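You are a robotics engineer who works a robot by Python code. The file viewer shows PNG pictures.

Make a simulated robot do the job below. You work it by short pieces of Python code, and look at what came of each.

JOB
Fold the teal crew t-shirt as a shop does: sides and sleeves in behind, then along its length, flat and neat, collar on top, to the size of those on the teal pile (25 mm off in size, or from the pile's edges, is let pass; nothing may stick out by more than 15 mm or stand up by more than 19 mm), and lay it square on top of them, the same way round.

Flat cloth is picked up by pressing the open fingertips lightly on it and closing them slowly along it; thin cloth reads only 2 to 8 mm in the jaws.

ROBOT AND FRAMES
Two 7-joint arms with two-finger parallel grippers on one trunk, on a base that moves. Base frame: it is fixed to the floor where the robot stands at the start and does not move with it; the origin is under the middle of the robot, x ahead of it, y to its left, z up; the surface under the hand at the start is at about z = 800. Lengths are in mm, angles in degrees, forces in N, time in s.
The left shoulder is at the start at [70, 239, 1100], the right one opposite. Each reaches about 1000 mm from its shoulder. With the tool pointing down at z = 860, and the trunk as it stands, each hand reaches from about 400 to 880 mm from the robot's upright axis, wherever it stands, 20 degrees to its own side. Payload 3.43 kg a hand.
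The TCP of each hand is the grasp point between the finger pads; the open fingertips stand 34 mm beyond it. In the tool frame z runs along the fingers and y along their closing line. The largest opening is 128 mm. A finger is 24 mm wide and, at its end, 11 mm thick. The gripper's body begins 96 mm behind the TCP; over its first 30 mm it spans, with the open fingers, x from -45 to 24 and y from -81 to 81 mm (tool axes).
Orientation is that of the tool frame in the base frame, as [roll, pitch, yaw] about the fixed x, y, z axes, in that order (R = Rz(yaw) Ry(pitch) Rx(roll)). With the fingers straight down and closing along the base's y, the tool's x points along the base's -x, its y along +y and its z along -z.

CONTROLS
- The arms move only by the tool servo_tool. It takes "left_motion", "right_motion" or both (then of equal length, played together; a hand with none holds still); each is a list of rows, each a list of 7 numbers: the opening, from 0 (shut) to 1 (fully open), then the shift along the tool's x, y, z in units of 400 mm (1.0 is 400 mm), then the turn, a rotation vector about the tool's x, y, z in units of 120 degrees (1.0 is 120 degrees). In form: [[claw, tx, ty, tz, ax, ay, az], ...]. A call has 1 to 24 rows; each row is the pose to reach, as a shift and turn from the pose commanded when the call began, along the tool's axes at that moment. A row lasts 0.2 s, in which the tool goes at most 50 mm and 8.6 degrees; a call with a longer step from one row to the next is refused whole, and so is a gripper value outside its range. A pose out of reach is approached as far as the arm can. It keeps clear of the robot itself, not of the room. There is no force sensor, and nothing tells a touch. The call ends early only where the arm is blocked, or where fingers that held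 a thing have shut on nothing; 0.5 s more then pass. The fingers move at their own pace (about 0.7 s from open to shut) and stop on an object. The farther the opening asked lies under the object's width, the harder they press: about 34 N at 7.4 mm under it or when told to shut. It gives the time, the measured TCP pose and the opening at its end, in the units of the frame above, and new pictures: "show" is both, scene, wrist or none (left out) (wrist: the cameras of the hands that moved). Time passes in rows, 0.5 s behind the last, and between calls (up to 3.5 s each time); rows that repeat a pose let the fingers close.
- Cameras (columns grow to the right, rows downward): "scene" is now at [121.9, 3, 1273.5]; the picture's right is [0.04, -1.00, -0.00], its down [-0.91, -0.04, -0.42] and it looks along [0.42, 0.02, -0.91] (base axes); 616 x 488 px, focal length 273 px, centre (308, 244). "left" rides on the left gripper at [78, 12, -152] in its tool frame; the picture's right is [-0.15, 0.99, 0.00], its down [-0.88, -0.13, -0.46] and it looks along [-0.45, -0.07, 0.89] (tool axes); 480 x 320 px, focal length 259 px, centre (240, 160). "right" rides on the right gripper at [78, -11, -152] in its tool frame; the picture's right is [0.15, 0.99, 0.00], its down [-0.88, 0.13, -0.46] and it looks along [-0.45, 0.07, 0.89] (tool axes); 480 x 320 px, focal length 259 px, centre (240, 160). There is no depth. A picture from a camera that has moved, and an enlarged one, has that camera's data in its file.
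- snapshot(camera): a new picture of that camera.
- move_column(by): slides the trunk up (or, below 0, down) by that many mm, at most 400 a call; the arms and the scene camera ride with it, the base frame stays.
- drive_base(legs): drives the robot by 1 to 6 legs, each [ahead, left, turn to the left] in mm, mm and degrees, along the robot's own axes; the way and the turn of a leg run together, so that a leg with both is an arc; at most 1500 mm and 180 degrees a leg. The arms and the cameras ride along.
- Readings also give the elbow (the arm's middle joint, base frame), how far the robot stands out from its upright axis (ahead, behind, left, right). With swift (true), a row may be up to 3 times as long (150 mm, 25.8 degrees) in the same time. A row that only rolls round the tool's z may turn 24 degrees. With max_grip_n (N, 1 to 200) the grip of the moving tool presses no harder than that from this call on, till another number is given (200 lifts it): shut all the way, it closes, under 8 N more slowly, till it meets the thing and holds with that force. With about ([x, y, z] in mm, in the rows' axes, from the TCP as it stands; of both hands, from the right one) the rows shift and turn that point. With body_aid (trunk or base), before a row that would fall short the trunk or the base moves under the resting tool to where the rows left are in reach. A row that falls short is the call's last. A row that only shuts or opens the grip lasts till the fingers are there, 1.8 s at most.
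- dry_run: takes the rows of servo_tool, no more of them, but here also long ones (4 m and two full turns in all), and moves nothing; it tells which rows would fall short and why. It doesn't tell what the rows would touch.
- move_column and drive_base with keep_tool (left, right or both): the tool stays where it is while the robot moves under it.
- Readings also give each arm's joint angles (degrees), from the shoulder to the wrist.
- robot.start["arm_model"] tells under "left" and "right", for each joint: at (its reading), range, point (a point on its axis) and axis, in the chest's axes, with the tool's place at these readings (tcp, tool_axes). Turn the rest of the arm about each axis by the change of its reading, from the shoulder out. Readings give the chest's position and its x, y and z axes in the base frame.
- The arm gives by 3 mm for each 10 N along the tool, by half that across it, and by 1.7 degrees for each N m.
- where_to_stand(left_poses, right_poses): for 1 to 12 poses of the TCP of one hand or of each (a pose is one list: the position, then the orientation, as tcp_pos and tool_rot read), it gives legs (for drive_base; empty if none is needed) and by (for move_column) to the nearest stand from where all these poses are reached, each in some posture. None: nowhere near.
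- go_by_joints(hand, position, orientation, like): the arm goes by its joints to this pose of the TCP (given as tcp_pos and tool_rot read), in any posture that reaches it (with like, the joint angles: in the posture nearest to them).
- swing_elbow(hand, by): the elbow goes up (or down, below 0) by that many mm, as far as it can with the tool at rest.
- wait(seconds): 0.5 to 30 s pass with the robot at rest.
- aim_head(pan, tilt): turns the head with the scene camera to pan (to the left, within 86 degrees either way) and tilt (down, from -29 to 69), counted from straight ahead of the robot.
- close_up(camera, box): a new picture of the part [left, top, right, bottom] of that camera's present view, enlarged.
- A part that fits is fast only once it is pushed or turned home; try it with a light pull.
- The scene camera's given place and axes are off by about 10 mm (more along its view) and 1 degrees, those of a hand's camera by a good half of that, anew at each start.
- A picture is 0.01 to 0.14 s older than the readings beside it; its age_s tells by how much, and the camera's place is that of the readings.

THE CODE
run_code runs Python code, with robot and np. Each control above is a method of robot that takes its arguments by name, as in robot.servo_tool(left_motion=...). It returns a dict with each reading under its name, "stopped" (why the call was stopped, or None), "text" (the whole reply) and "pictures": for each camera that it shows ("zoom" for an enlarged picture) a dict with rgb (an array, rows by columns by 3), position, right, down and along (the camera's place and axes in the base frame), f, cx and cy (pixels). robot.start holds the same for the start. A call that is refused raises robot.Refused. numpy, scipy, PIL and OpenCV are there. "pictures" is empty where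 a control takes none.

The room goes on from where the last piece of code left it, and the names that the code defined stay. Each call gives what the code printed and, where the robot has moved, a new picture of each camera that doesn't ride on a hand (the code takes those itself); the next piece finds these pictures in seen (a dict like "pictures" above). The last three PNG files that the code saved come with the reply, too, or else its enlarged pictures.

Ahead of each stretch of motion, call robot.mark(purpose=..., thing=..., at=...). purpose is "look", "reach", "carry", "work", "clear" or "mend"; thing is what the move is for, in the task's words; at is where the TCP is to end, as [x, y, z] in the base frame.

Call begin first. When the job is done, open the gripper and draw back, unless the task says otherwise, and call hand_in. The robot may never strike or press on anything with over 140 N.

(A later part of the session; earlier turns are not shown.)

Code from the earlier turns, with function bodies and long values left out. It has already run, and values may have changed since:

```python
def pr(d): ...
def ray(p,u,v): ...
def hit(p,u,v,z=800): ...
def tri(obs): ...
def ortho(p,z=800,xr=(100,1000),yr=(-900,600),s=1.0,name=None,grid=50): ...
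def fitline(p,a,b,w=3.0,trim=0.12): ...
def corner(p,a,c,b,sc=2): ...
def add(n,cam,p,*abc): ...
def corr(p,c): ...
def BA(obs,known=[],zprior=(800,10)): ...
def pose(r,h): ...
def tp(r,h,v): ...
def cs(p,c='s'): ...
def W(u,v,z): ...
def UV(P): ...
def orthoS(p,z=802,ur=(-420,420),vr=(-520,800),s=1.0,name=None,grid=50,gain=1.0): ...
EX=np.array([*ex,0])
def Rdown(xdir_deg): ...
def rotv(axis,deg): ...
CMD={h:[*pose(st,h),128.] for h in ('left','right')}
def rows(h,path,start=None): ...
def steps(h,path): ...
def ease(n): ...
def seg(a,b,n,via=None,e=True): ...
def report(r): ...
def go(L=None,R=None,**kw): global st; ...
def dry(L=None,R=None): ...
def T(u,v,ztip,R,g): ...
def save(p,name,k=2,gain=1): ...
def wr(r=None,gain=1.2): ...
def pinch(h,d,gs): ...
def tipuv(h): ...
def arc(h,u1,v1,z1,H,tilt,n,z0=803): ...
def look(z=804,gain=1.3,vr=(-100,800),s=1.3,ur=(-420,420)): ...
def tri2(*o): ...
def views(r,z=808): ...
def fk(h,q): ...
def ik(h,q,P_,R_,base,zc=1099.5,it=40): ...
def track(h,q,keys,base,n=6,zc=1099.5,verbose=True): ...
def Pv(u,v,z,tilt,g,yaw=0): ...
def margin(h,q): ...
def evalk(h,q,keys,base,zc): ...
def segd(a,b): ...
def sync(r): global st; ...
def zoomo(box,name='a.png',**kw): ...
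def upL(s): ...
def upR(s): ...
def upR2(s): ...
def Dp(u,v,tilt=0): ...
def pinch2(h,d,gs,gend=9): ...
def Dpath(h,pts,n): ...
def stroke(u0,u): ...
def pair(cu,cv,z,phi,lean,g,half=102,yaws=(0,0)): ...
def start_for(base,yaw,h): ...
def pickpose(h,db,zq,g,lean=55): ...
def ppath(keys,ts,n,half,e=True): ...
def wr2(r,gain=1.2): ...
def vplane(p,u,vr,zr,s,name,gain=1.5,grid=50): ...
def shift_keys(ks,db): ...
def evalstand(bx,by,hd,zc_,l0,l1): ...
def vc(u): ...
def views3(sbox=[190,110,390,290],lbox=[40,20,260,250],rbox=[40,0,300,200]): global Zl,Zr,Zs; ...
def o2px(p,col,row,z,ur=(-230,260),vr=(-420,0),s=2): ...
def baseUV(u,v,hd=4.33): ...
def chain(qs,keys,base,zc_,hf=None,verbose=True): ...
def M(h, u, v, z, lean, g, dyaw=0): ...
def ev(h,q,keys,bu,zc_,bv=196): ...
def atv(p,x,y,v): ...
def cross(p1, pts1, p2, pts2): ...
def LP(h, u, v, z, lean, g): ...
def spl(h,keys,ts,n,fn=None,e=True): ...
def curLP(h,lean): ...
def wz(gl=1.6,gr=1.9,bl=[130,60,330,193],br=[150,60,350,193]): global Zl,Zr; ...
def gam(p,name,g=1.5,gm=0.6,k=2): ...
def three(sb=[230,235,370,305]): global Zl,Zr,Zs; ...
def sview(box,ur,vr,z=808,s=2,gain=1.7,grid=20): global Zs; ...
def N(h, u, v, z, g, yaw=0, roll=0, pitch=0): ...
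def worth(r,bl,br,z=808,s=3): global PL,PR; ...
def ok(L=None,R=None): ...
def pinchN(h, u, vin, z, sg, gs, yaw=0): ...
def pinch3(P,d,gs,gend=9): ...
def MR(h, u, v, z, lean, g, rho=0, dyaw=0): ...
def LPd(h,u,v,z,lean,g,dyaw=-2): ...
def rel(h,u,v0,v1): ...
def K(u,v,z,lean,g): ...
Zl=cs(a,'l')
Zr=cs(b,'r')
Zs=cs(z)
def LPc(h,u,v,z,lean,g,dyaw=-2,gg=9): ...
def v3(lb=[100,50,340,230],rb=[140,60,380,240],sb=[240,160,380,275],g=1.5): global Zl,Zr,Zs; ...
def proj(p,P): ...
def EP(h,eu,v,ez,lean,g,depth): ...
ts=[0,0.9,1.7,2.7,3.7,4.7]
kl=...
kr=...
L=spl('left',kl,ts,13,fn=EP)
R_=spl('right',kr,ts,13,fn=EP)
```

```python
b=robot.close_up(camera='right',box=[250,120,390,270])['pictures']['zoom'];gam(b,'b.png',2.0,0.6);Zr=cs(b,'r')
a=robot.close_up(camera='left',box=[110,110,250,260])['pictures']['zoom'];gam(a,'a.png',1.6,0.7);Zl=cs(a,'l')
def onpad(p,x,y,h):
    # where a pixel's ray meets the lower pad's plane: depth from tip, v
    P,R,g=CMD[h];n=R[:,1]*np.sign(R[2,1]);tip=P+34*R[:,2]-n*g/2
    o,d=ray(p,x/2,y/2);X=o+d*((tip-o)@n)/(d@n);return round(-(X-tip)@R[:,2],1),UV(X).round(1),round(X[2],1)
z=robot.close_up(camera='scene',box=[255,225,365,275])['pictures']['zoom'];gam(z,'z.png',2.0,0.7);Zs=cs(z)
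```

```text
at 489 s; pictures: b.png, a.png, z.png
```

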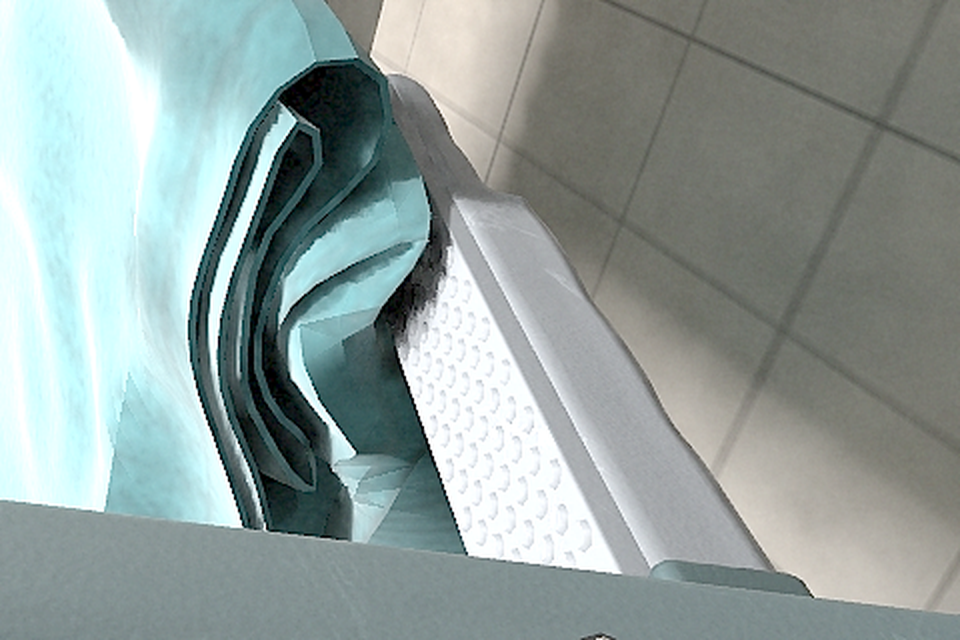

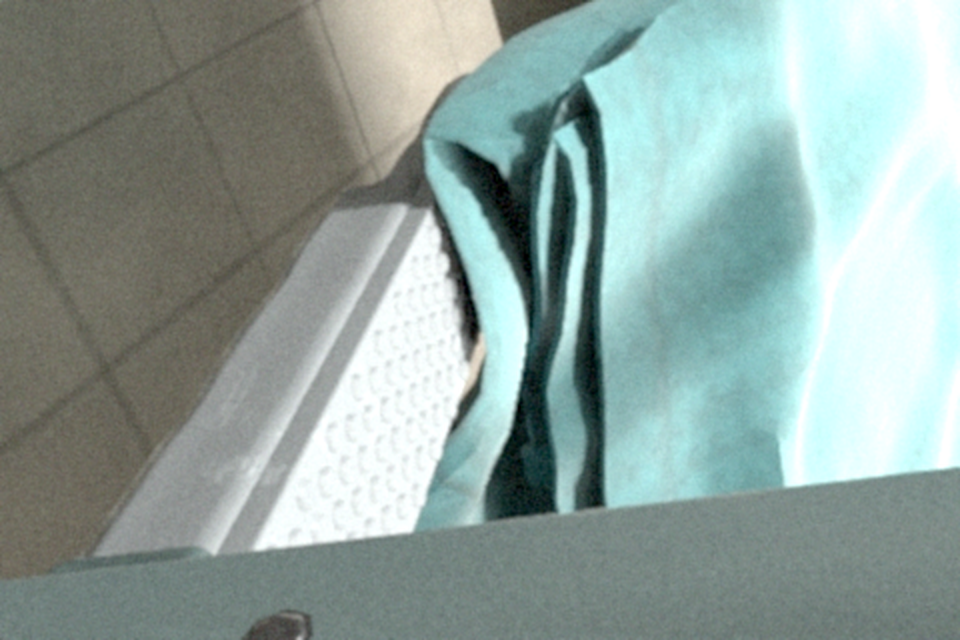

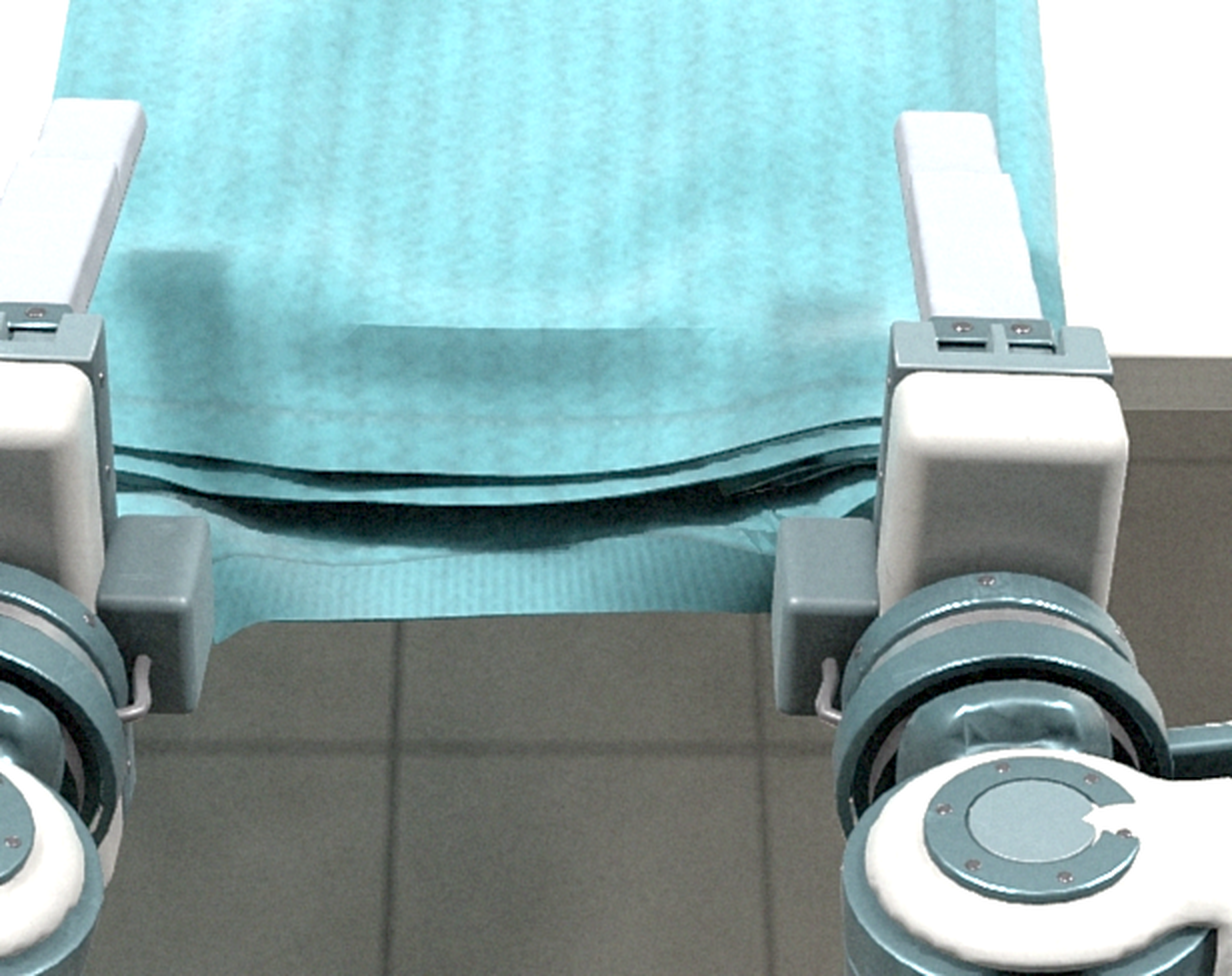

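```python
ts=[0,1,2]
kl=[(-428,335,802,-69,84,66),(-428,335,818,-65,72,66),(-422,336,838,-54,62,66)]
kr=[(-419,117,802,-69,82,53),(-421,111,816,-65,72,53),(-415,107,833,-54,62,53)]
L=spl('left',kl,ts,7,fn=EP);R_=spl('right',kr,ts,7,fn=EP)
if ok(L,R_):
    r=go(L,R_);v3([130,80,310,260],[190,90,380,270],g=1.7)
```

```text
[(np.float64(3.3), np.float64(3.7)), (np.float64(3.6), np.float64(3.7))]
every row is in reach
left tip uvz [-351.3  336.3] 825.0 err [-0.9  0.2  0.6] ang 0.2 grip 63.3 J [64.6, 33.9, -102.7, 117.8, 2.8, -81.5, 9.5]
right tip uvz [-355.   107.4] 827.0 err [-1.1  0.3 -0. ] ang 0.2 grip 61.8 J [53.2, 31.3, -87.9, 116.8, -0.1, -86.6, -1.2]
t 490.8 stopped None base [-499.3, -190.6, 3.7] chest [-493.6, -191.0, 1241.4]
at 491 s; pictures: scene, a.png, b.png, z.png
```

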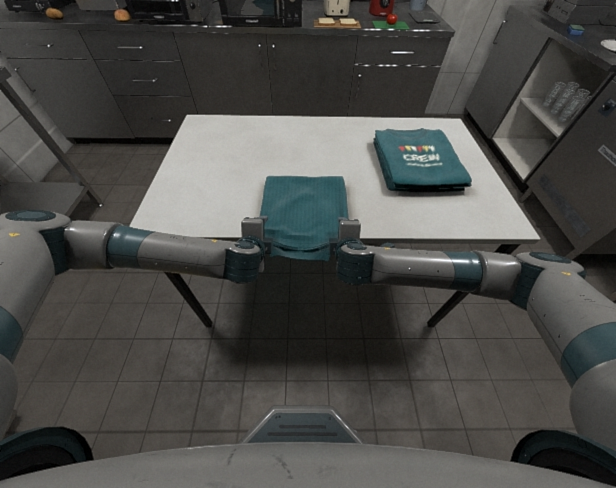

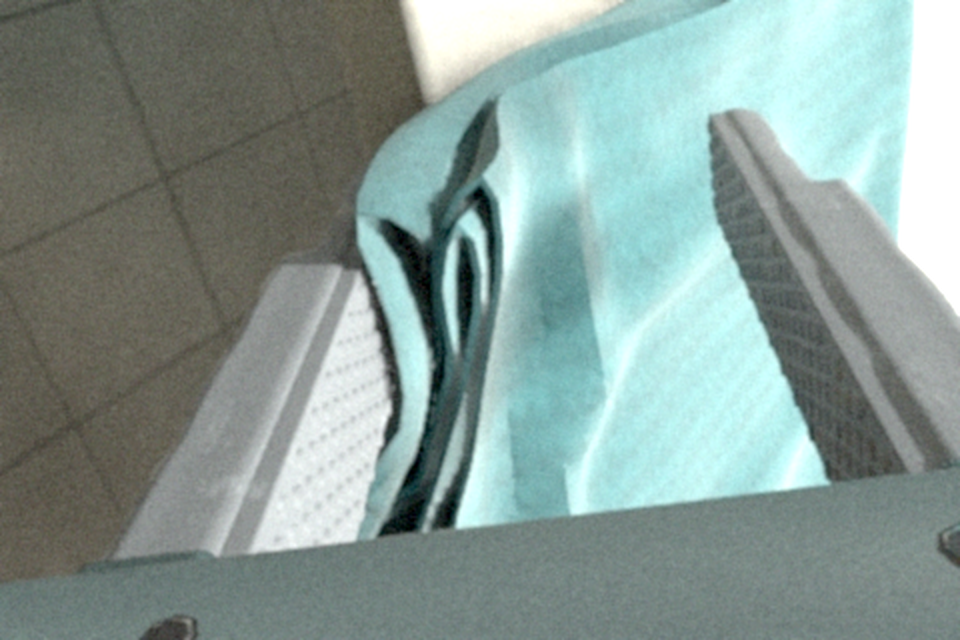

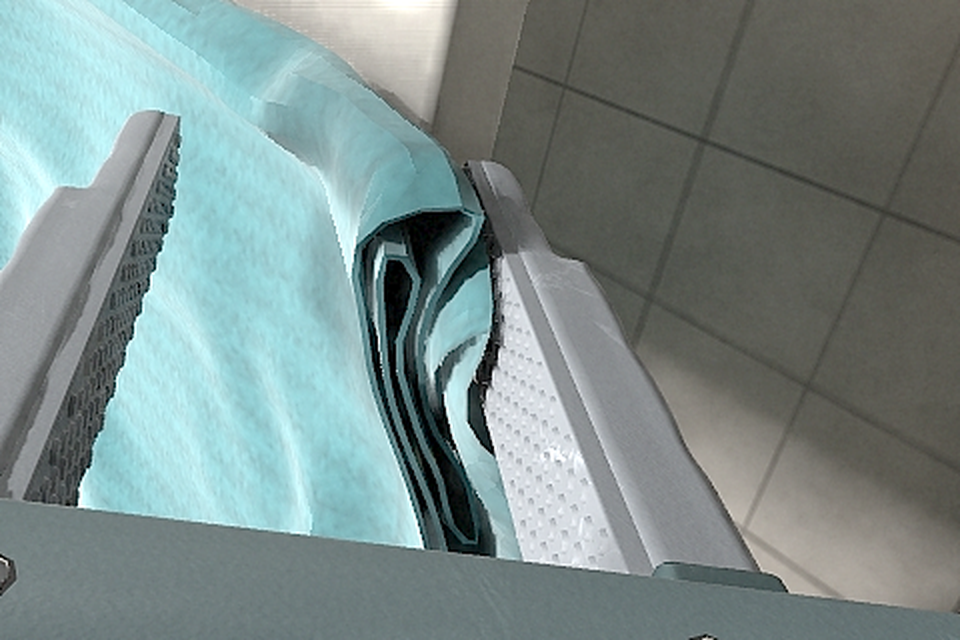

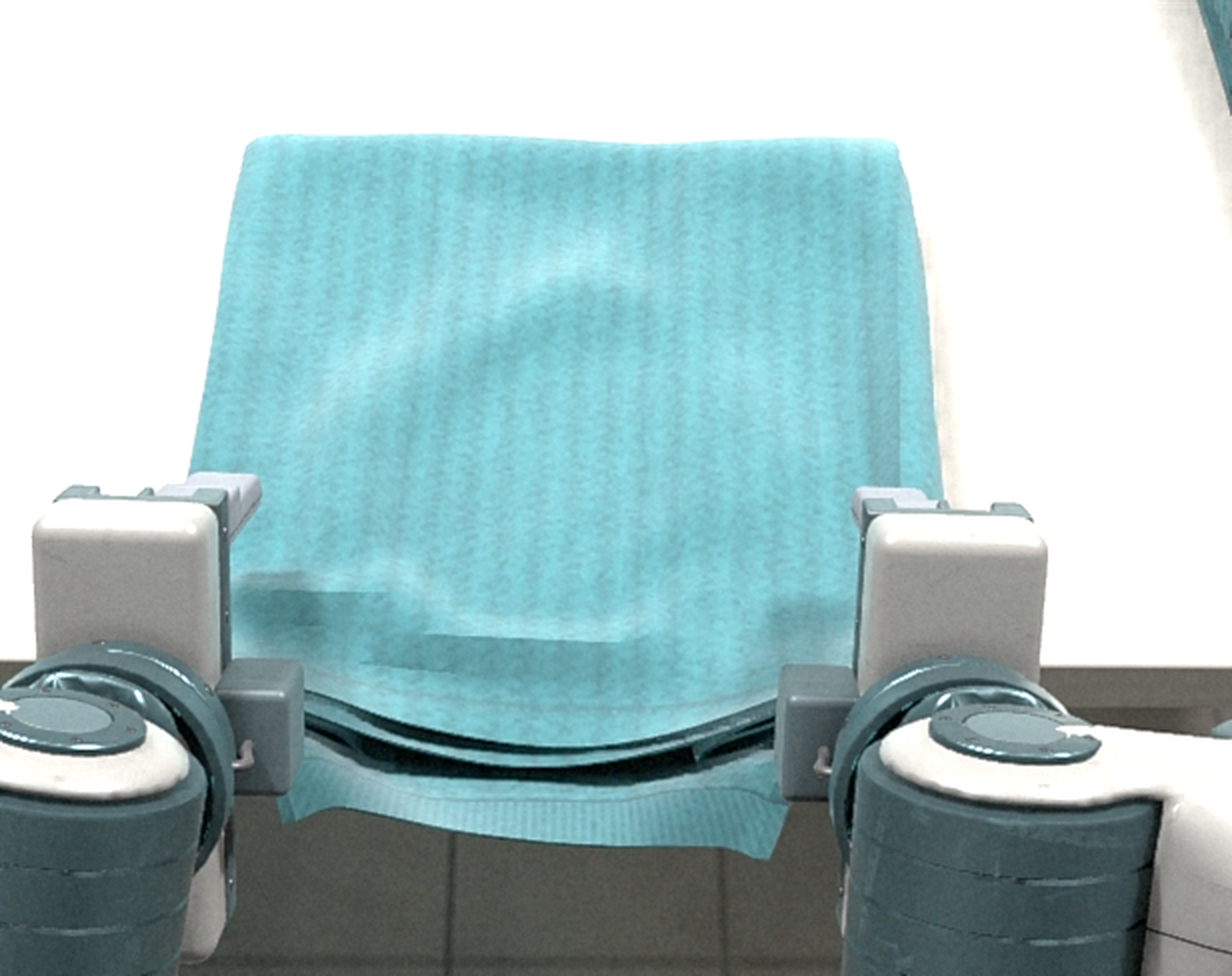

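```python
for q in [(484,212),(492,270),(497,320),(490,355),(478,385),(470,165),(500,260),(650,570),(522,560)]: print('R',q,onpad(Zr,*q,'right'))
for q in [(358,215),(362,265),(385,330),(398,390),(390,445),(250,550),(360,535)]: print('L',q,onpad(Zl,*q,'left'))
b=robot.close_up(camera='right',box=[245,130,320,230])['pictures']['zoom'];gam(b,'b.png',2.2,0.6);Zb=cs(b,'r')
print('fold tips',[atv(Zr,484,212,v) for v in (80,85,90,95)])
```

```text
R (484, 212) (np.float64(30.3), array([-397.1,   96.4]), np.float64(819.7))
R (492, 270) (np.float64(45.9), array([-409.5,  101. ]), np.float64(828.8))
R (497, 320) (np.float64(56.7), array([-418.1,  105.1]), np.float64(835.2))
R (490, 355) (np.float64(58.4), array([-419.3,  111.1]), np.float64(836.2))
R (478, 385) (np.float64(56.7), array([-417.7,  118.6]), np.float64(835.2))
R (470, 165) (np.float64(9.5), array([-380.3,   94.5]), np.float64(807.4))
R (500, 260) (np.float64(48.9), array([-412.1,   97.5]), np.float64(830.6))
R (650, 570) (np.float64(124.6), array([-473.5,   93.5]), np.float64(875.1))
R (522, 560) (np.float64(97.1), array([-450.3,  120. ]), np.float64(858.9))
L (358, 215) (np.float64(49.2), array([-407.7,  356.9]), np.float64(828.1))
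L (362, 265) (np.float64(54.4), array([-412.1,  350.6]), np.float64(831.2))
L (385, 330) (np.float64(51.3), array([-410.1,  336.5]), np.float64(829.4))
L (398, 390) (np.float64(53.1), array([-412. ,  325.5]), np.float64(830.4))
L (390, 445) (np.float64(65.7), array([-422.2,  323.7]), np.float64(837.8))
L (250, 550) (np.float64(117.4), array([-463.1,  352. ]), np.float64(868.2))
L (360, 535) (np.float64(89.3), array([-441.2,  327. ]), np.float64(851.7))
fold tips [(array([-424.3,   80. ]), np.float64(852.4)), (array([-416.,   85.]), np.float64(842.4)), (array([-407.7,   90. ]), np.float64(832.4)), (array([-399.3,   95. ]), np.float64(822.4))]
at 491 s; pictures: b.png
```

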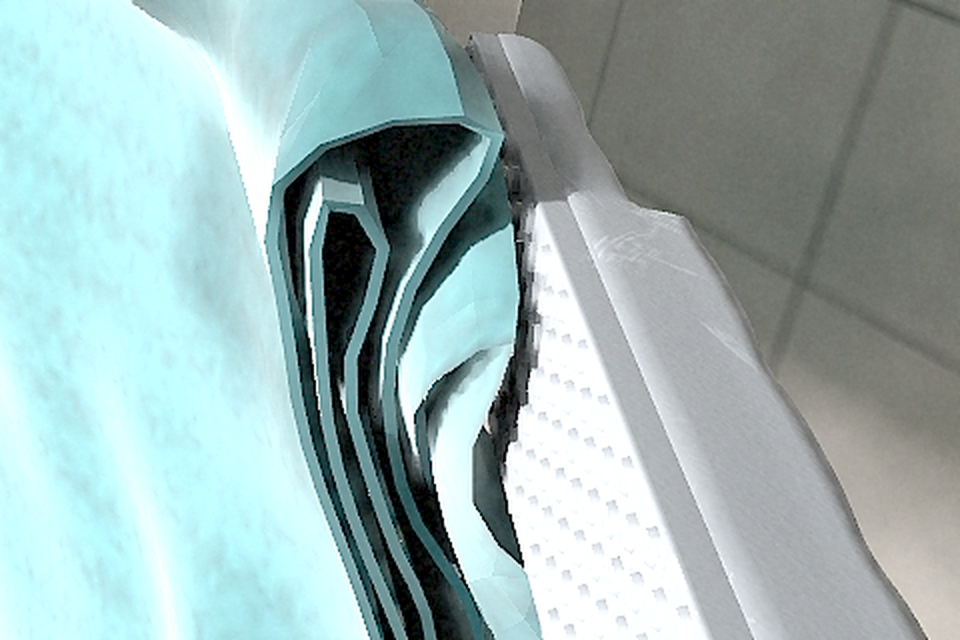

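```python
cl=curLP('left',-54);cr=curLP('right',-54);print(cl,cr)
ts=[0,1,2]
L=spl('left',[cl,(-366,336,808,-37,54),(-363,336,816,-20,44)],ts,8,fn=LPd)
R_=spl('right',[cr,(-367,108,809,-37,54),(-361,109,817,-20,44)],ts,8,fn=LPd)
for g in (36,28,20,13,0,0):
    L.append(LPc('left',-363,336,817,-20,g));R_.append(LPc('right',-361,109,818,-20,g))
if ok(L,R_):
    r=go(L,R_,max_grip_n=16);v3([130,60,330,250],[160,70,360,260],g=1.5)
```

```text
(np.float64(-368.6048783712535), np.float64(336.0), np.float64(799.2061733486969), -54, np.float64(62.0)) (np.float64(-372.1220992981278), np.float64(106.99999999999996), np.float64(801.847381628499), -54, np.float64(62.0))
[(np.float64(4.6), np.float64(5.7)), (np.float64(5.3), np.float64(5.7))]
every row is in reach
left tip uvz [-358.9  335.9] 819.0 err [-0.1 -0.   0.4] ang 0.2 grip 11.5 J [75.6, 31.7, -96.4, 105.5, 53.9, -75.1, -11.0]
right tip uvz [-356.8  109. ] 820.2 err [-0.1 -0.1  0.6] ang 0.2 grip 10.4 J [62.9, 28.3, -78.4, 103.6, 47.1, -87.6, -16.8]
t 494.3 stopped None base [-499.3, -190.6, 3.7] chest [-492.9, -191.0, 1240.7]
at 495 s; pictures: scene, a.png, b.png, z.png
```

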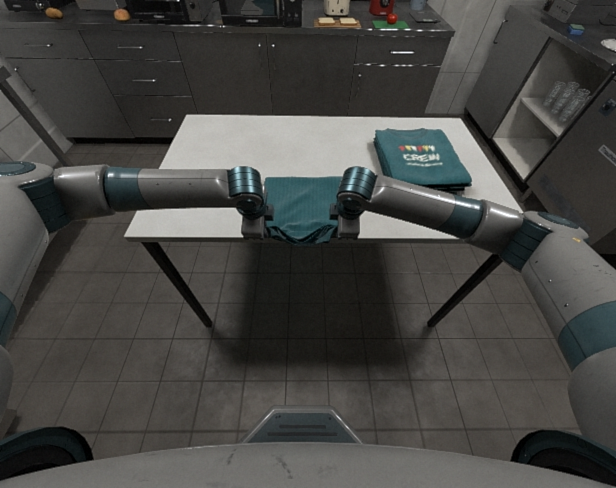

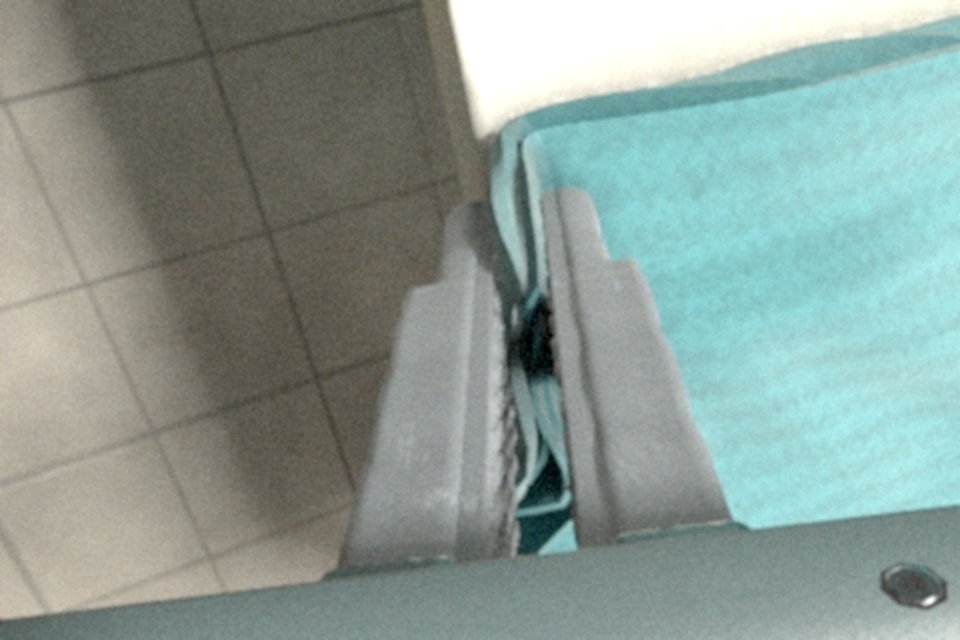

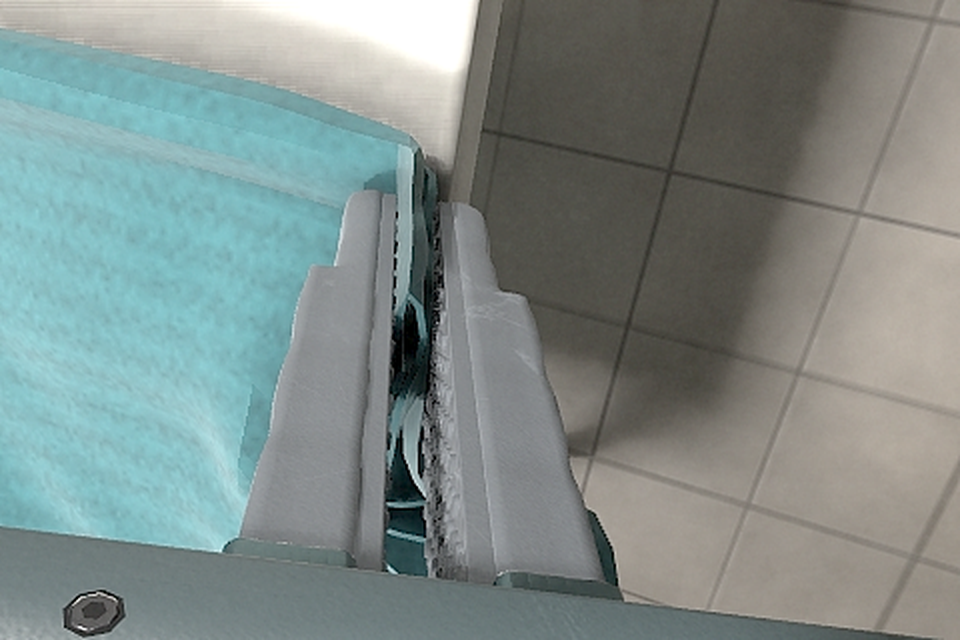

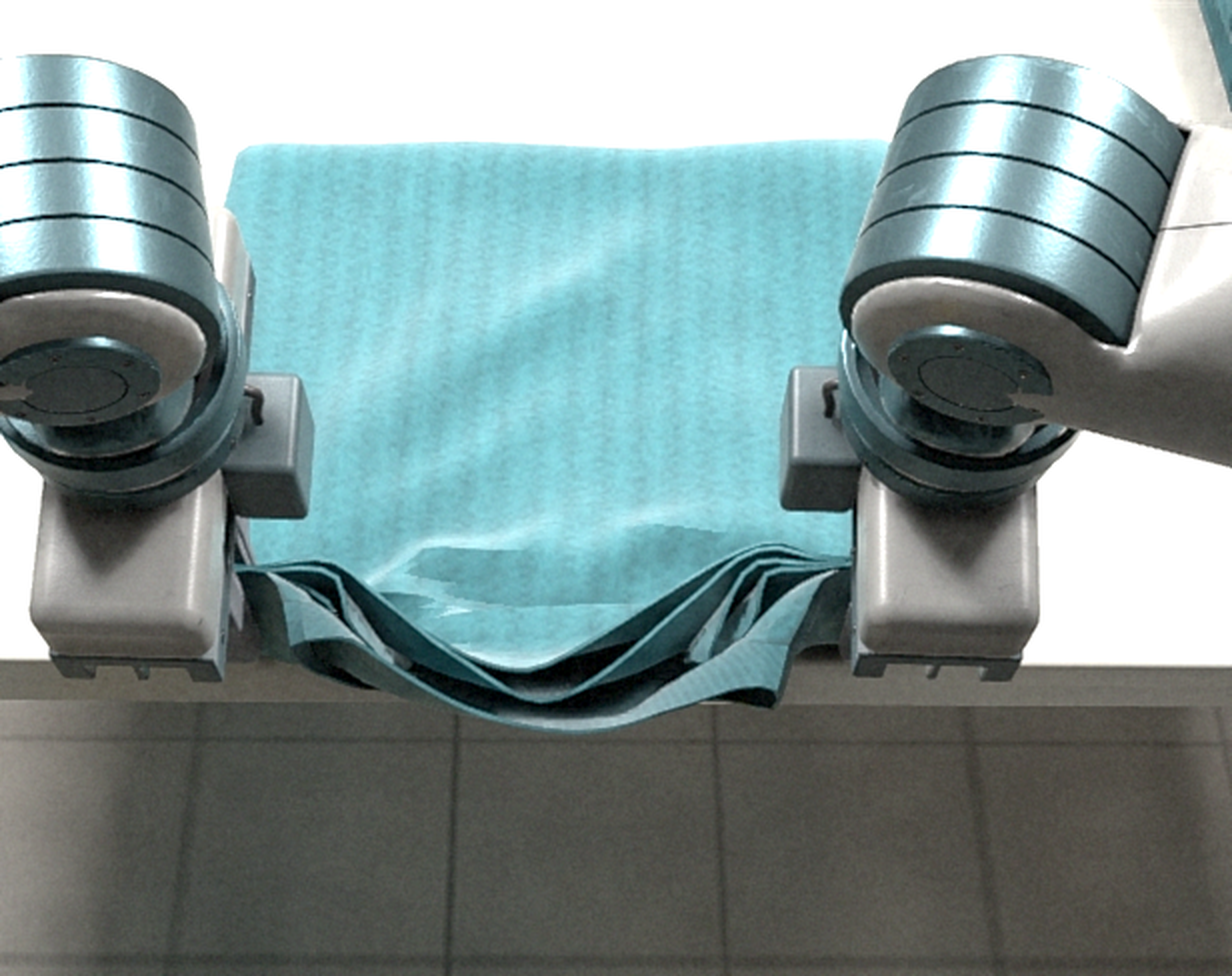

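```python
print('leg',UV(np.array([230,-839,0])))
S=cs(robot.snapshot(camera='scene')['pictures']['scene'])
bu=UV(np.array([*r['robot x, y, heading'][:2],0]))
for q in [(272,408),(343,408),(243,443),(372,443)]: print(q,[(UV(hit(S,*q,z))-bu).round(0) for z in (200,300)])
for q in [(430,326),(211,326)]: print('leg foot',UV(hit(S,*q,0)).round(0))
qL=r['left_joint angles'];qR=r['right_joint angles']
def ev2(h,q,keys,bu,bv,hd,zc_):
    q,w,m,pts=evalk(h,np.array(q,float),[M(h,*k) for k in keys],baseUV(bu,bv,hd),zc_);return q,w,m
half=122
for zc_ in (1241,1300):
  for bu_ in (-620,-570,-520):
   for lf in (30,45,60):
    out=[]
    for h,q,s in (('left',qL,1),('right',qR,-1)):
        q0,w0,m0=ev2(h,q,[(-359,222+s*half,819,-20,0,-2),(-250,222+s*half,950,-20,0,-2),(-150,222+s*half,1170,-15,0,-2)],-1008,222,3.7,zc_)
        k0=(-150,vc(-150)+s*half,1170,-5,0,2)
        q1,_,_=ev2(h,q0,[k0],-1008,vc(-1008),6.33,zc_);q1,_,_=ev2(h,q1,[k0],-800,vc(-800),6.33,zc_)
        q2,w2,m2=ev2(h,q1,[k0,(-110,vc(-110)+s*half,1115,0,0,2),(0,vc(0)+s*half,1000,lf/2,0,2),(107,vc(107)+s*half,872,lf,0,2),(125,vc(125)+s*half,880,lf,40,2),(175,vc(175)+s*half,885,lf,40,2)],bu_,vc(bu_),6.33,zc_)
        out.append([float(x) for x in (w0,m0.min(),w2,m2.min(),m2.argmin())])
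    print(zc_,bu_,lf,out)
```

```text
leg [-330.1220522  -479.56449073]
(272, 408) [array([273., 117.]), array([262., 107.])]
(343, 408) [array([ 271., -162.]), array([ 260., -149.])]
(243, 443) [array([162., 215.]), array([160., 198.])]
(372, 443) [array([ 159., -260.]), array([ 157., -240.])]
leg foot [-332. -475.]
leg foot [-332.  712.]
1241 -620 30 [[0.2, 24.0, 93.5, 1.0, 2.0], [0.2, 19.0, 87.3, 0.0, 3.0]]
1241 -620 45 [[0.2, 24.0, 147.6, 1.0, 2.0], [0.2, 19.0, 140.6, 1.0, 2.0]]
1241 -620 60 [[0.2, 24.0, 196.9, 0.0, 2.0], [0.2, 19.0, 190.1, 0.0, 2.0]]
1241 -570 30 [[0.2, 24.0, 54.3, 1.0, 2.0], [0.2, 19.0, 47.6, 1.0, 2.0]]
1241 -570 45 [[0.2, 24.0, 107.7, 1.0, 2.0], [0.2, 19.0, 100.4, 1.0, 2.0]]
1241 -570 60 [[0.2, 24.0, 157.7, 0.0, 2.0], [0.2, 19.0, 151.2, 0.0, 2.0]]
1241 -520 30 [[0.2, 24.0, 15.1, 0.0, 2.0], [0.2, 19.0, 8.3, 0.0, 0.0]]
1241 -520 45 [[0.2, 24.0, 66.8, 0.0, 2.0], [0.2, 19.0, 59.9, 0.0, 0.0]]
1241 -520 60 [[0.2, 24.0, 117.5, 0.0, 2.0], [0.2, 19.0, 110.9, 0.0, 0.0]]
1300 -620 30 [[0.1, 28.0, 289.0, 0.0, 2.0], [0.1, 22.0, 297.1, 0.0, 2.0]]
1300 -620 45 [[0.1, 28.0, 289.0, 0.0, 2.0], [0.1, 22.0, 297.1, 0.0, 2.0]]
1300 -620 60 [[0.1, 28.0, 289.0, 0.0, 2.0], [0.1, 22.0, 297.1, 0.0, 2.0]]
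1300 -570 30 [[0.1, 28.0, 62.4, 0.0, 3.0], [0.1, 22.0, 56.3, 1.0, 2.0]]
1300 -570 45 [[0.1, 28.0, 116.2, 1.0, 2.0], [0.1, 22.0, 109.0, 0.0, 3.0]]
1300 -570 60 [[0.1, 28.0, 166.8, 0.0, 5.0], [0.1, 22.0, 160.3, 0.0, 2.0]]
1300 -520 30 [[0.1, 28.0, 24.0, 1.0, 2.0], [0.1, 22.0, 17.4, 0.0, 2.0]]
1300 -520 45 [[0.1, 28.0, 76.9, 1.0, 2.0], [0.1, 22.0, 71.1, 0.0, 2.0]]
1300 -520 60 [[0.1, 28.0, 127.4, 0.0, 2.0], [0.1, 22.0, 120.6, 0.0, 2.0]]
at 495 s; pictures: none, as the robot has not moved
```

```python
for zc_ in (1241,1280):
  for bu_,bv_ in ((-560,-205),(-540,-195),(-510,-180)):
   for lf in (15,25):
    out=[]
    for h,q,s in (('left',qL,1),('right',qR,-1)):
        q0,w0,m0=ev2(h,q,[(-359,222+s*half,819,-20,0,-2),(-250,222+s*half,950,-15,0,-2),(-150,222+s*half,1170,0,0,-2)],-1008,222,3.7,zc_)
        k0=(-150,vc(-150)+s*half,1170,0,0,2)
        q1,wa,_=ev2(h,q0,[k0],-1008,bv_-16,6.33,zc_);q1,_,_=ev2(h,q1,[k0],-800,bv_-9,6.33,zc_);q1,_,_=ev2(h,q1,[k0],-650,bv_-4,6.33,zc_);q1,wb,mb=ev2(h,q1,[k0],bu_,bv_,6.33,zc_)
        q2,w2,m2=ev2(h,q1,[k0,(-110,vc(-110)+s*half,1115,8,0,2),(0,vc(0)+s*half,1000,lf*.8,0,2),(107,vc(107)+s*half,872,lf,0,2),(92,vc(92)+s*half,880,lf,45,2),(160,vc(160)+s*half,900,lf-15,50,2),(160,vc(160)+s*half,980,-10,50,2)],bu_,bv_,6.33,zc_)
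        out.append([float(x) for x in (w0,wa,wb,mb.min(),mb.argmin(),w2,m2.min(),m2.argmin())])
    print(zc_,bu_,lf,out)
```

```text
1241 -560 15 [[42.7, 50.8, 0.0, 0.0, 5.0, 0.2, 0.0, 5.0], [46.7, 38.9, 0.0, 1.0, 5.0, 0.1, 1.0, 5.0]]
1241 -560 25 [[42.7, 50.8, 0.0, 0.0, 5.0, 0.3, 0.0, 5.0], [46.7, 38.9, 0.0, 1.0, 5.0, 0.1, 1.0, 5.0]]
1241 -540 15 [[42.7, 52.4, 0.2, 1.0, 2.0, 0.3, 0.0, 2.0], [46.7, 37.8, 0.0, 1.0, 5.0, 0.1, 1.0, 5.0]]
1241 -540 25 [[42.7, 52.4, 0.2, 1.0, 2.0, 0.3, 0.0, 2.0], [46.7, 37.8, 0.0, 1.0, 5.0, 0.2, 1.0, 5.0]]
1241 -510 15 [[42.7, 53.7, 0.0, 6.0, 5.0, 0.3, 6.0, 5.0], [46.7, 36.2, 0.0, 1.0, 5.0, 0.0, 1.0, 5.0]]
1241 -510 25 [[42.7, 53.7, 0.0, 6.0, 5.0, 0.1, 6.0, 5.0], [46.7, 36.2, 0.0, 1.0, 5.0, 0.1, 1.0, 5.0]]
1280 -560 15 [[35.8, 43.8, 0.0, 7.0, 5.0, 0.3, 7.0, 5.0], [40.0, 31.9, 0.0, 1.0, 2.0, 0.1, 1.0, 2.0]]
1280 -560 25 [[35.8, 43.8, 0.0, 7.0, 5.0, 0.1, 7.0, 5.0], [40.0, 31.9, 0.0, 1.0, 2.0, 0.3, 1.0, 2.0]]
1280 -540 15 [[35.8, 44.9, 0.0, 6.0, 5.0, 0.3, 6.0, 5.0], [40.0, 30.8, 0.0, 1.0, 2.0, 0.0, 1.0, 2.0]]
1280 -540 25 [[35.8, 44.9, 0.0, 6.0, 5.0, 0.2, 6.0, 5.0], [40.0, 30.8, 0.0, 1.0, 2.0, 0.1, 1.0, 2.0]]
1280 -510 15 [[35.8, 46.9, 0.0, 9.0, 5.0, 0.3, 9.0, 5.0], [40.0, 29.3, 0.3, 1.0, 2.0, 0.3, 0.0, 2.0]]
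1280 -510 25 [[35.8, 46.9, 0.0, 9.0, 5.0, 0.1, 8.0, 5.0], [40.0, 29.3, 0.3, 1.0, 2.0, 0.3, 0.0, 2.0]]
at 495 s; pictures: none, as the robot has not moved
```

```python
res=[]
for zc_ in (1280,1330,1380):
  for bu_,bv_ in ((-600,-215),(-570,-208),(-540,-195)):
   for lc,lf in ((-8,12),(0,20)):
    out=[]
    for h,q,s in (('left',qL,1),('right',qR,-1)):
        q0,w0,m0=ev2(h,q,[(-359,222+s*half,819,-20,0,-2),(-300,222+s*half,950,-15,0,-2),(-225,222+s*half,1165,lc,0,0)],-1008,222,3.7,zc_)
        k0=(-150,vc(-150)+s*half,1165,lc,0,2)
        q1,wa,_=ev2(h,q0,[k0],-933,bv_-14,6.33,zc_);q1,_,_=ev2(h,q1,[k0],-800,bv_-9,6.33,zc_);q1,_,_=ev2(h,q1,[k0],-680,bv_-4,6.33,zc_);q1,wb,mb=ev2(h,q1,[k0],bu_,bv_,6.33,zc_)
        q2,w2,m2=ev2(h,q1,[(-110,vc(-110)+s*half,1115,lc+8,0,2),(0,vc(0)+s*half,1000,lf*.8,0,2),(107,vc(107)+s*half,872,lf,0,2),(92,vc(92)+s*half,880,lf,45,2),(160,vc(160)+s*half,900,lf-15,50,2),(160,vc(160)+s*half,980,-10,50,2)],bu_,bv_,6.33,zc_)
        out.append([float(x) for x in (w0,wa,wb,mb.min(),mb.argmin(),w2,m2.min(),m2.argmin())])
    print(zc_,bu_,lc,lf,out)
```

```text
1280 -600 -8 12 [[0.1, 0.0, 0.0, 16.0, 3.0, 0.3, 18.0, 5.0], [0.1, 0.0, 0.0, 8.0, 5.0, 0.3, 8.0, 5.0]]
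1280 -600 0 20 [[0.1, 0.1, 0.0, 16.0, 5.0, 0.2, 16.0, 5.0], [0.2, 0.0, 0.0, 7.0, 5.0, 0.2, 7.0, 5.0]]
1280 -570 -8 12 [[0.1, 0.0, 0.0, 12.0, 3.0, 0.2, 18.0, 5.0], [0.1, 0.0, 0.0, 8.0, 3.0, 0.3, 8.0, 5.0]]
1280 -570 0 20 [[0.1, 0.1, 0.0, 17.0, 5.0, 0.2, 16.0, 5.0], [0.2, 0.0, 0.0, 7.0, 5.0, 0.2, 7.0, 5.0]]
1280 -540 -8 12 [[0.1, 0.0, 0.2, 8.0, 3.0, 0.2, 17.0, 3.0], [0.1, 0.0, 0.3, 3.0, 3.0, 0.3, 8.0, 5.0]]
1280 -540 0 20 [[0.1, 0.2, 0.2, 14.0, 3.0, 0.2, 17.0, 5.0], [0.2, 0.1, 0.3, 8.0, 5.0, 0.3, 7.0, 5.0]]
1330 -600 -8 12 [[0.2, 0.0, 0.0, 13.0, 3.0, 0.3, 21.0, 5.0], [0.1, 0.0, 0.0, 9.0, 5.0, 0.3, 9.0, 5.0]]
1330 -600 0 20 [[0.2, 0.0, 0.0, 19.0, 5.0, 6.6, 8.0, 3.0], [0.1, 0.0, 0.0, 8.0, 5.0, 0.2, 8.0, 5.0]]
1330 -570 -8 12 [[0.2, 0.0, 0.0, 9.0, 3.0, 0.3, 20.0, 3.0], [0.1, 0.0, 0.0, 5.0, 3.0, 0.3, 9.0, 5.0]]
1330 -570 0 20 [[0.2, 0.1, 0.0, 15.0, 3.0, 0.2, 19.0, 5.0], [0.1, 0.0, 0.0, 8.0, 5.0, 0.3, 8.0, 5.0]]
1330 -540 -8 12 [[0.2, 0.0, 0.2, 5.0, 3.0, 0.2, 16.0, 3.0], [0.1, 0.0, 0.9, 0.0, 3.0, 0.3, 9.0, 5.0]]
1330 -540 0 20 [[0.2, 0.1, 0.2, 11.0, 3.0, 0.1, 20.0, 5.0], [0.1, 0.1, 0.2, 6.0, 3.0, 0.1, 8.0, 5.0]]
1380 -600 -8 12 [[0.1, 0.0, 0.0, 12.0, 3.0, 0.3, 24.0, 3.0], [0.1, 0.0, 0.0, 8.0, 3.0, 0.3, 11.0, 5.0]]
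1380 -600 0 20 [[0.2, 0.0, 0.0, 18.0, 3.0, 71.1, 0.0, 3.0], [0.3, 0.0, 0.0, 9.0, 5.0, 82.0, 0.0, 3.0]]
1380 -570 -8 12 [[0.1, 0.0, 0.0, 7.0, 3.0, 0.3, 19.0, 3.0], [0.1, 0.0, 0.0, 3.0, 3.0, 0.3, 10.0, 5.0]]
1380 -570 0 20 [[0.2, 0.1, 0.0, 13.0, 3.0, 0.3, 20.0, 3.0], [0.3, 0.0, 0.0, 9.0, 3.0, 0.3, 10.0, 5.0]]
1380 -540 -8 12 [[0.1, 0.0, 0.3, 3.0, 3.0, 0.3, 15.0, 3.0], [0.1, 0.0, 12.0, 0.0, 3.0, 0.3, 10.0, 3.0]]
1380 -540 0 20 [[0.2, 0.1, 0.2, 9.0, 3.0, 0.3, 21.0, 3.0], [0.3, 0.0, 0.2, 4.0, 3.0, 0.1, 10.0, 5.0]]
at 495 s; pictures: none, as the robot has not moved
```

```python
robot.mark(purpose='carry',thing='folded teal crew t-shirt',at=list(M('left',107,vc(107)+122,872,20,0,2)[0]))
ul,vl,zl=tipuv('left');ur,vr,zr=tipuv('right')
ts=[0,1,2.6,4.2,5.2]
kl=[(ul,vl,zl,-20,0,-2),(-340,341,858,-18,0,-2),(-275,344,955,-10,0,-1),(-232,344,1060,-3,0,0),(-225,344,1125,0,0,0)]
kr=[(ur,vr,zr,-20,0,-2),(-339,104,859,-18,0,-2),(-275,101,955,-10,0,-1),(-232,101,1060,-3,0,0),(-225,101,1125,0,0,0)]
L=spl('left',kl,ts,18);R_=spl('right',kr,ts,18)
if ok(L,R_):
    r=go(L,R_,max_grip_n=18)
    r=robot.move_column(by=40);sync(r);report(r)
    v3([100,30,380,260],[100,40,380,270],[225,70,385,230],g=1.4)
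    z=robot.close_up(camera='scene',box=[225,70,385,230])['pictures']['zoom'];gam(z,'z.png',2.2,0.7);Zs=cs(z)
```

```text
[(np.float64(31.6), np.float64(2.2)), (np.float64(31.3), np.float64(2.2))]
every row is in reach
left tip uvz [-224.7  343.9] 1125.8 err [0.2 0.  0.8] ang 0.4 grip 8.1 J [100.7, 12.1, -84.2, 47.2, 92.2, -102.4, -53.6]
right tip uvz [-224.2  101.4] 1125.0 err [0.6 0.6 0. ] ang 0.3 grip 7.8 J [95.3, 8.0, -67.9, 44.4, 76.5, -109.1, -55.5]
t 499.6 stopped None base [-499.3, -190.6, 3.7] chest [-491.3, -190.9, 1241.5]
left tip uvz [-224.5  344.1] 1165.0 err [0. 0. 0.] ang 0.0 grip 8.1 J [100.9, 12.3, -84.8, 47.4, 92.7, -102.1, -53.5]
right tip uvz [-224.3  101.5] 1165.1 err [0. 0. 0.] ang 0.0 grip 7.8 J [95.6, 8.2, -68.6, 44.6, 77.3, -108.9, -55.3]
t 501.2 stopped None base [-499.3, -190.6, 3.7] chest [-490.8, -190.7, 1280.9]
at 502 s; pictures: scene, a.png, b.png, z.png
```

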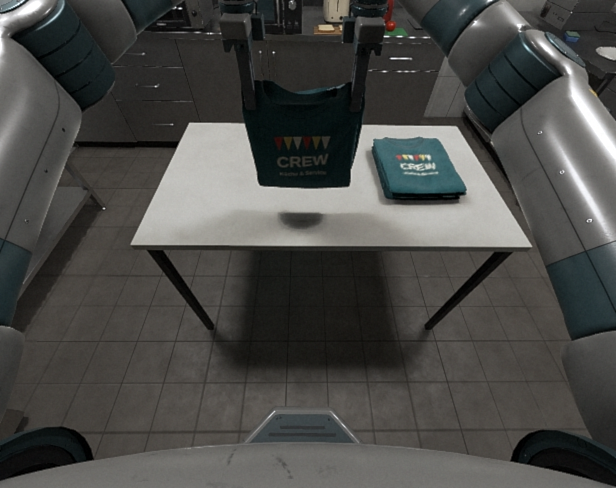

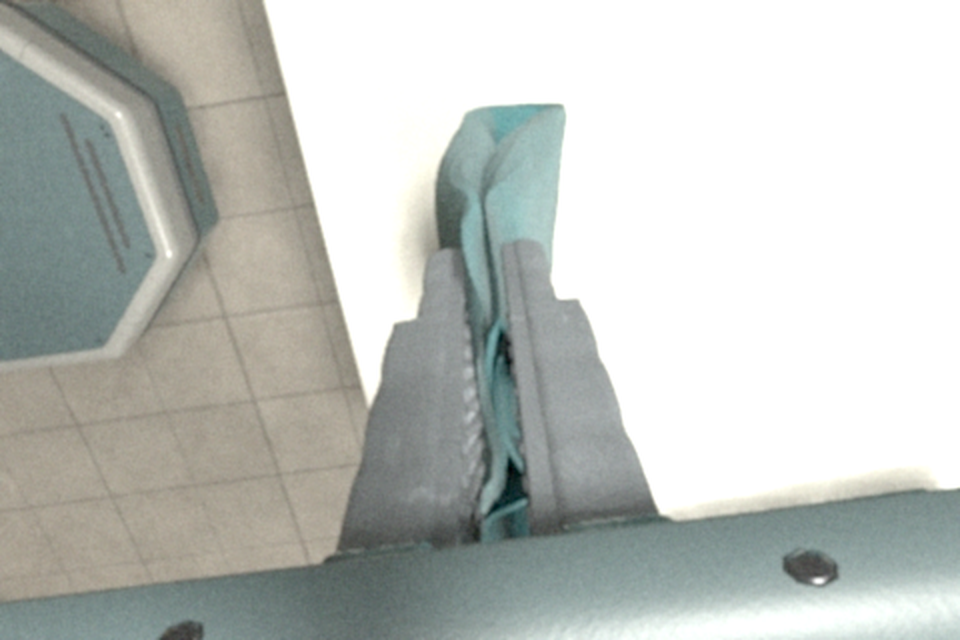

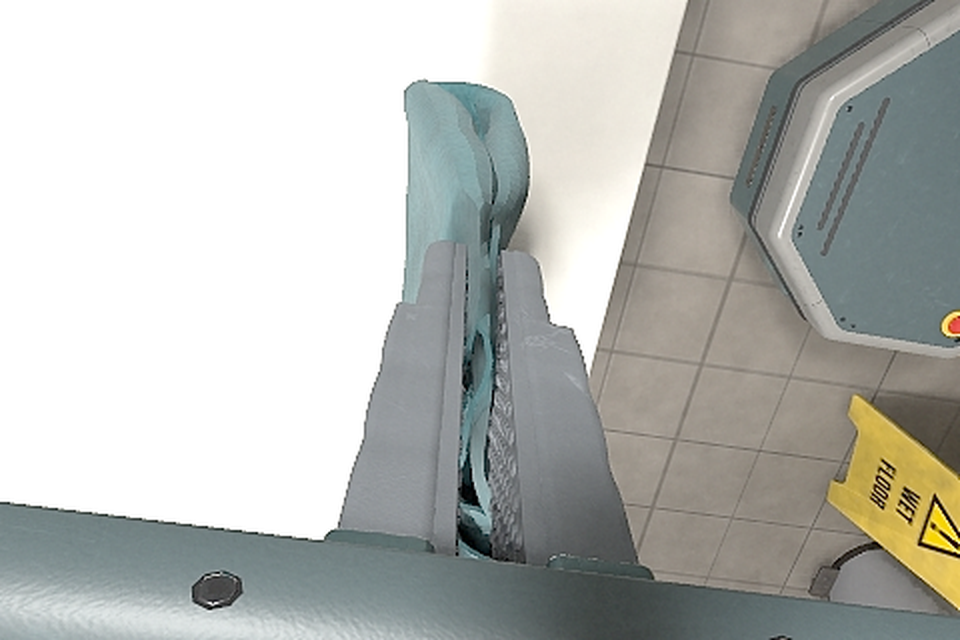

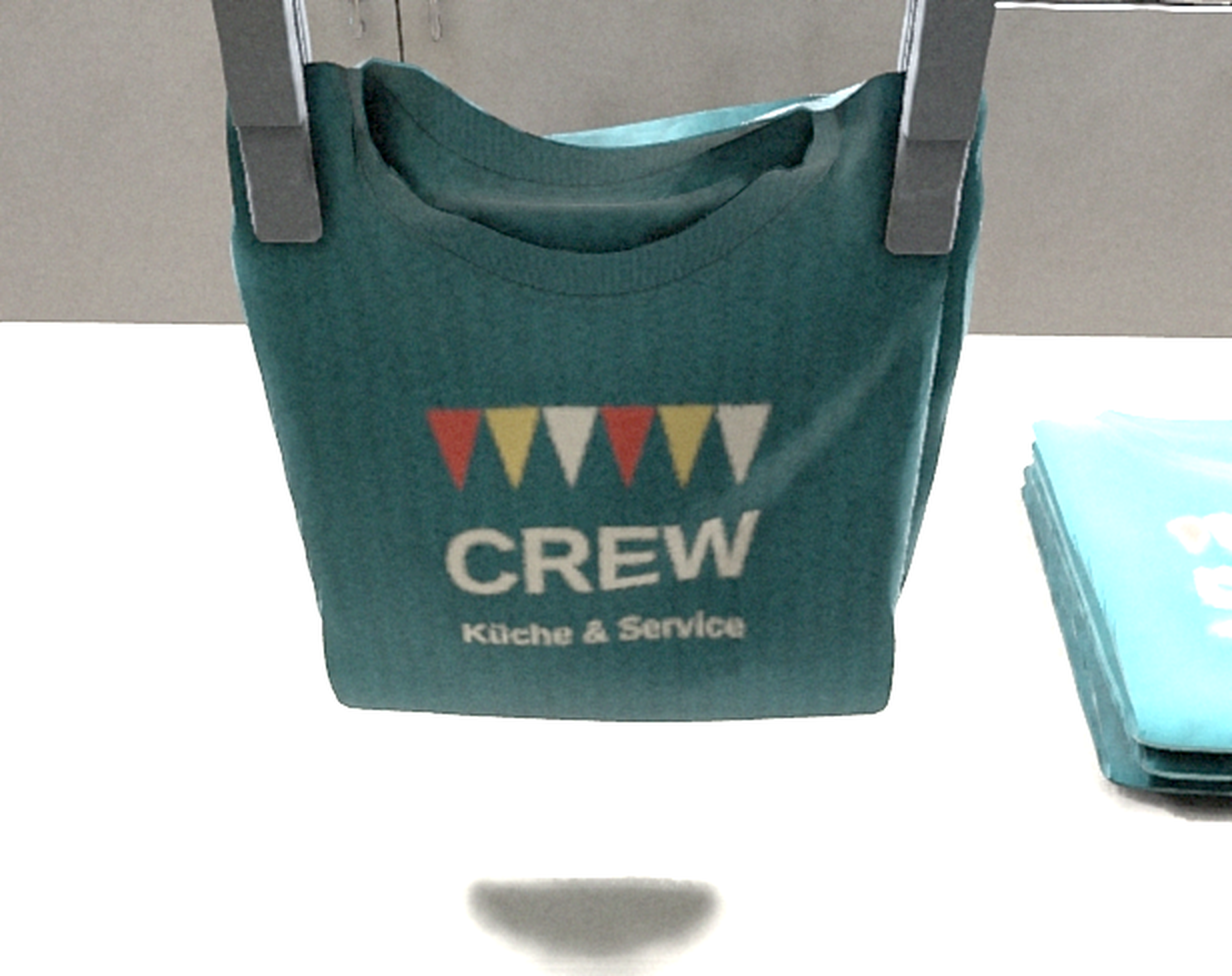

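```python
def atu(p,x,y,u):
    o,d=ray(p,x/2,y/2);t=(u-UV(o)[0])/np.dot(d[:2],EX[:2]);X=o+t*d;return UV(X).round(0)[1],round(X[2])
for n,q in [('botL',(343,707)),('botM',(610,720)),('botR',(883,712)),('L low',(322,620)),('R low',(895,610)),('L mid',(275,430)),('R mid',(945,420)),('L top',(230,240)),('R top',(982,235)),('shL',(228,95)),('shR',(985,95)),('neckL',(385,60)),('neckR',(822,105)),('tipL',(288,242)),('tipR',(918,253))]:
    print(n,[atu(Zs,*q,u) for u in (-245,-225,-205)])
print(tri2((Zl,565,105),(Zs,343,690)),tri2((Zl,467,110),(Zs,343,707)))
for q in [(565,105),(467,110),(437,180)]: print('L',[atv(Zl,*q,v) for v in (350,358)])
for q in [(405,88),(505,95),(528,170)]: print('R',[atv(Zr,*q,v) for v in (80,90)])
z=robot.close_up(camera='scene',box=[240,70,370,125])['pictures']['zoom'];gam(z,'z.png',2.4,0.7);Zs=cs(z)
```

```text
botL [(np.float64(348.0), 943), (np.float64(352.0), 925), (np.float64(356.0), 908)]
botM [(np.float64(219.0), 936), (np.float64(219.0), 919), (np.float64(219.0), 901)]
botR [(np.float64(86.0), 943), (np.float64(81.0), 926), (np.float64(77.0), 908)]
L low [(np.float64(352.0), 994), (np.float64(356.0), 979), (np.float64(360.0), 963)]
R low [(np.float64(89.0), 1003), (np.float64(84.0), 988), (np.float64(80.0), 973)]
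L mid [(np.float64(359.0), 1091), (np.float64(363.0), 1078), (np.float64(367.0), 1066)]
R mid [(np.float64(82.0), 1099), (np.float64(77.0), 1087), (np.float64(73.0), 1075)]
L top [(np.float64(363.0), 1169), (np.float64(368.0), 1159), (np.float64(372.0), 1149)]
R top [(np.float64(81.0), 1176), (np.float64(76.0), 1166), (np.float64(72.0), 1156)]
shL [(np.float64(355.0), 1221), (np.float64(359.0), 1212), (np.float64(364.0), 1204)]
shR [(np.float64(89.0), 1225), (np.float64(84.0), 1217), (np.float64(80.0), 1208)]
neckL [(np.float64(299.0), 1233), (np.float64(301.0), 1225), (np.float64(304.0), 1217)]
neckR [(np.float64(146.0), 1221), (np.float64(143.0), 1212), (np.float64(141.0), 1204)]
tipL [(np.float64(342.0), 1169), (np.float64(346.0), 1159), (np.float64(349.0), 1149)]
tipR [(np.float64(104.0), 1168), (np.float64(100.0), 1158), (np.float64(96.0), 1148)]
Traceback (most recent call last):
  File "code208", line 5, in <module>
    print(tri2((Zl,565,105),(Zs,343,690)),tri2((Zl,467,110),(Zs,343,707)))
          ~~~~^^^^^^^^^^^^^^^^^^^^^^^^^^^
  File "code19", line 2, in tri2
    X,res=tri([(p,u/2,v/2) for p,u,v in o]);return UV(X).round(1),round(X[2],1),res
          ~~~^^^^^^^^^^^^^^^^^^^^^^^^^^^^^^
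  File "code2", line 16, in tri
    return X,[np.round(proj(p,X)-[u,v],1) for p,u,v in obs]
                       ~~~~~~~~~^~~~~~
TypeError: unsupported operand type(s) for -: 'tuple' and 'list'
at 502 s; pictures: none, as the robot has not moved
```

```python
def proj(p,P):
    d=np.asarray(P,float)-np.array(p['position']);zc=d@np.array(p['along'])
    return np.stack([p['cx']+p['f']*(d@np.array(p['right']))/zc,p['cy']+p['f']*(d@np.array(p['down']))/zc],-1)
print(tri2((Zl,467,110),(Zs,343,707)),tri2((Zr,505,95),(Zs,883,712)))
for q in [(565,105),(467,110),(437,180)]: print('L',[atv(Zl,*q,v) for v in (350,358)])
for q in [(405,88),(505,95),(528,170)]: print('R',[atv(Zr,*q,v) for v in (80,90)])
z=robot.close_up(camera='scene',box=[240,70,370,125])['pictures']['zoom'];gam(z,'z.png',2.4,0.7);Zs=cs(z)
```

```text
(array([-228.6,  353.9]), np.float64(927.7), [array([0.9, 1.9]), array([-2.1,  0.6])]) (array([-235.2,   83.3]), np.float64(934.2), [array([-0.1,  0.3]), array([0.3, 0.1])])
L [(array([-174.4,  350. ]), np.float64(924.7)), (array([-179.5,  358. ]), np.float64(976.1))]
L [(array([-230.6,  350. ]), np.float64(885.5)), (array([-228.9,  358. ]), np.float64(941.6))]
L [(array([-241.4,  350. ]), np.float64(1059.2)), (array([-238.4,  358. ]), np.float64(1094.4))]
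R [(array([-183.8,   80. ]), np.float64(984.7)), (array([-178.5,   90. ]), np.float64(921.7))]
R [(array([-234.3,   80. ]), np.float64(954.5)), (array([-237.7,   90. ]), np.float64(886.4))]
R [(array([-238.4,   80. ]), np.float64(1110.5)), (array([-242.5,   90. ]), np.float64(1069.0))]
at 502 s; pictures: z.png
```

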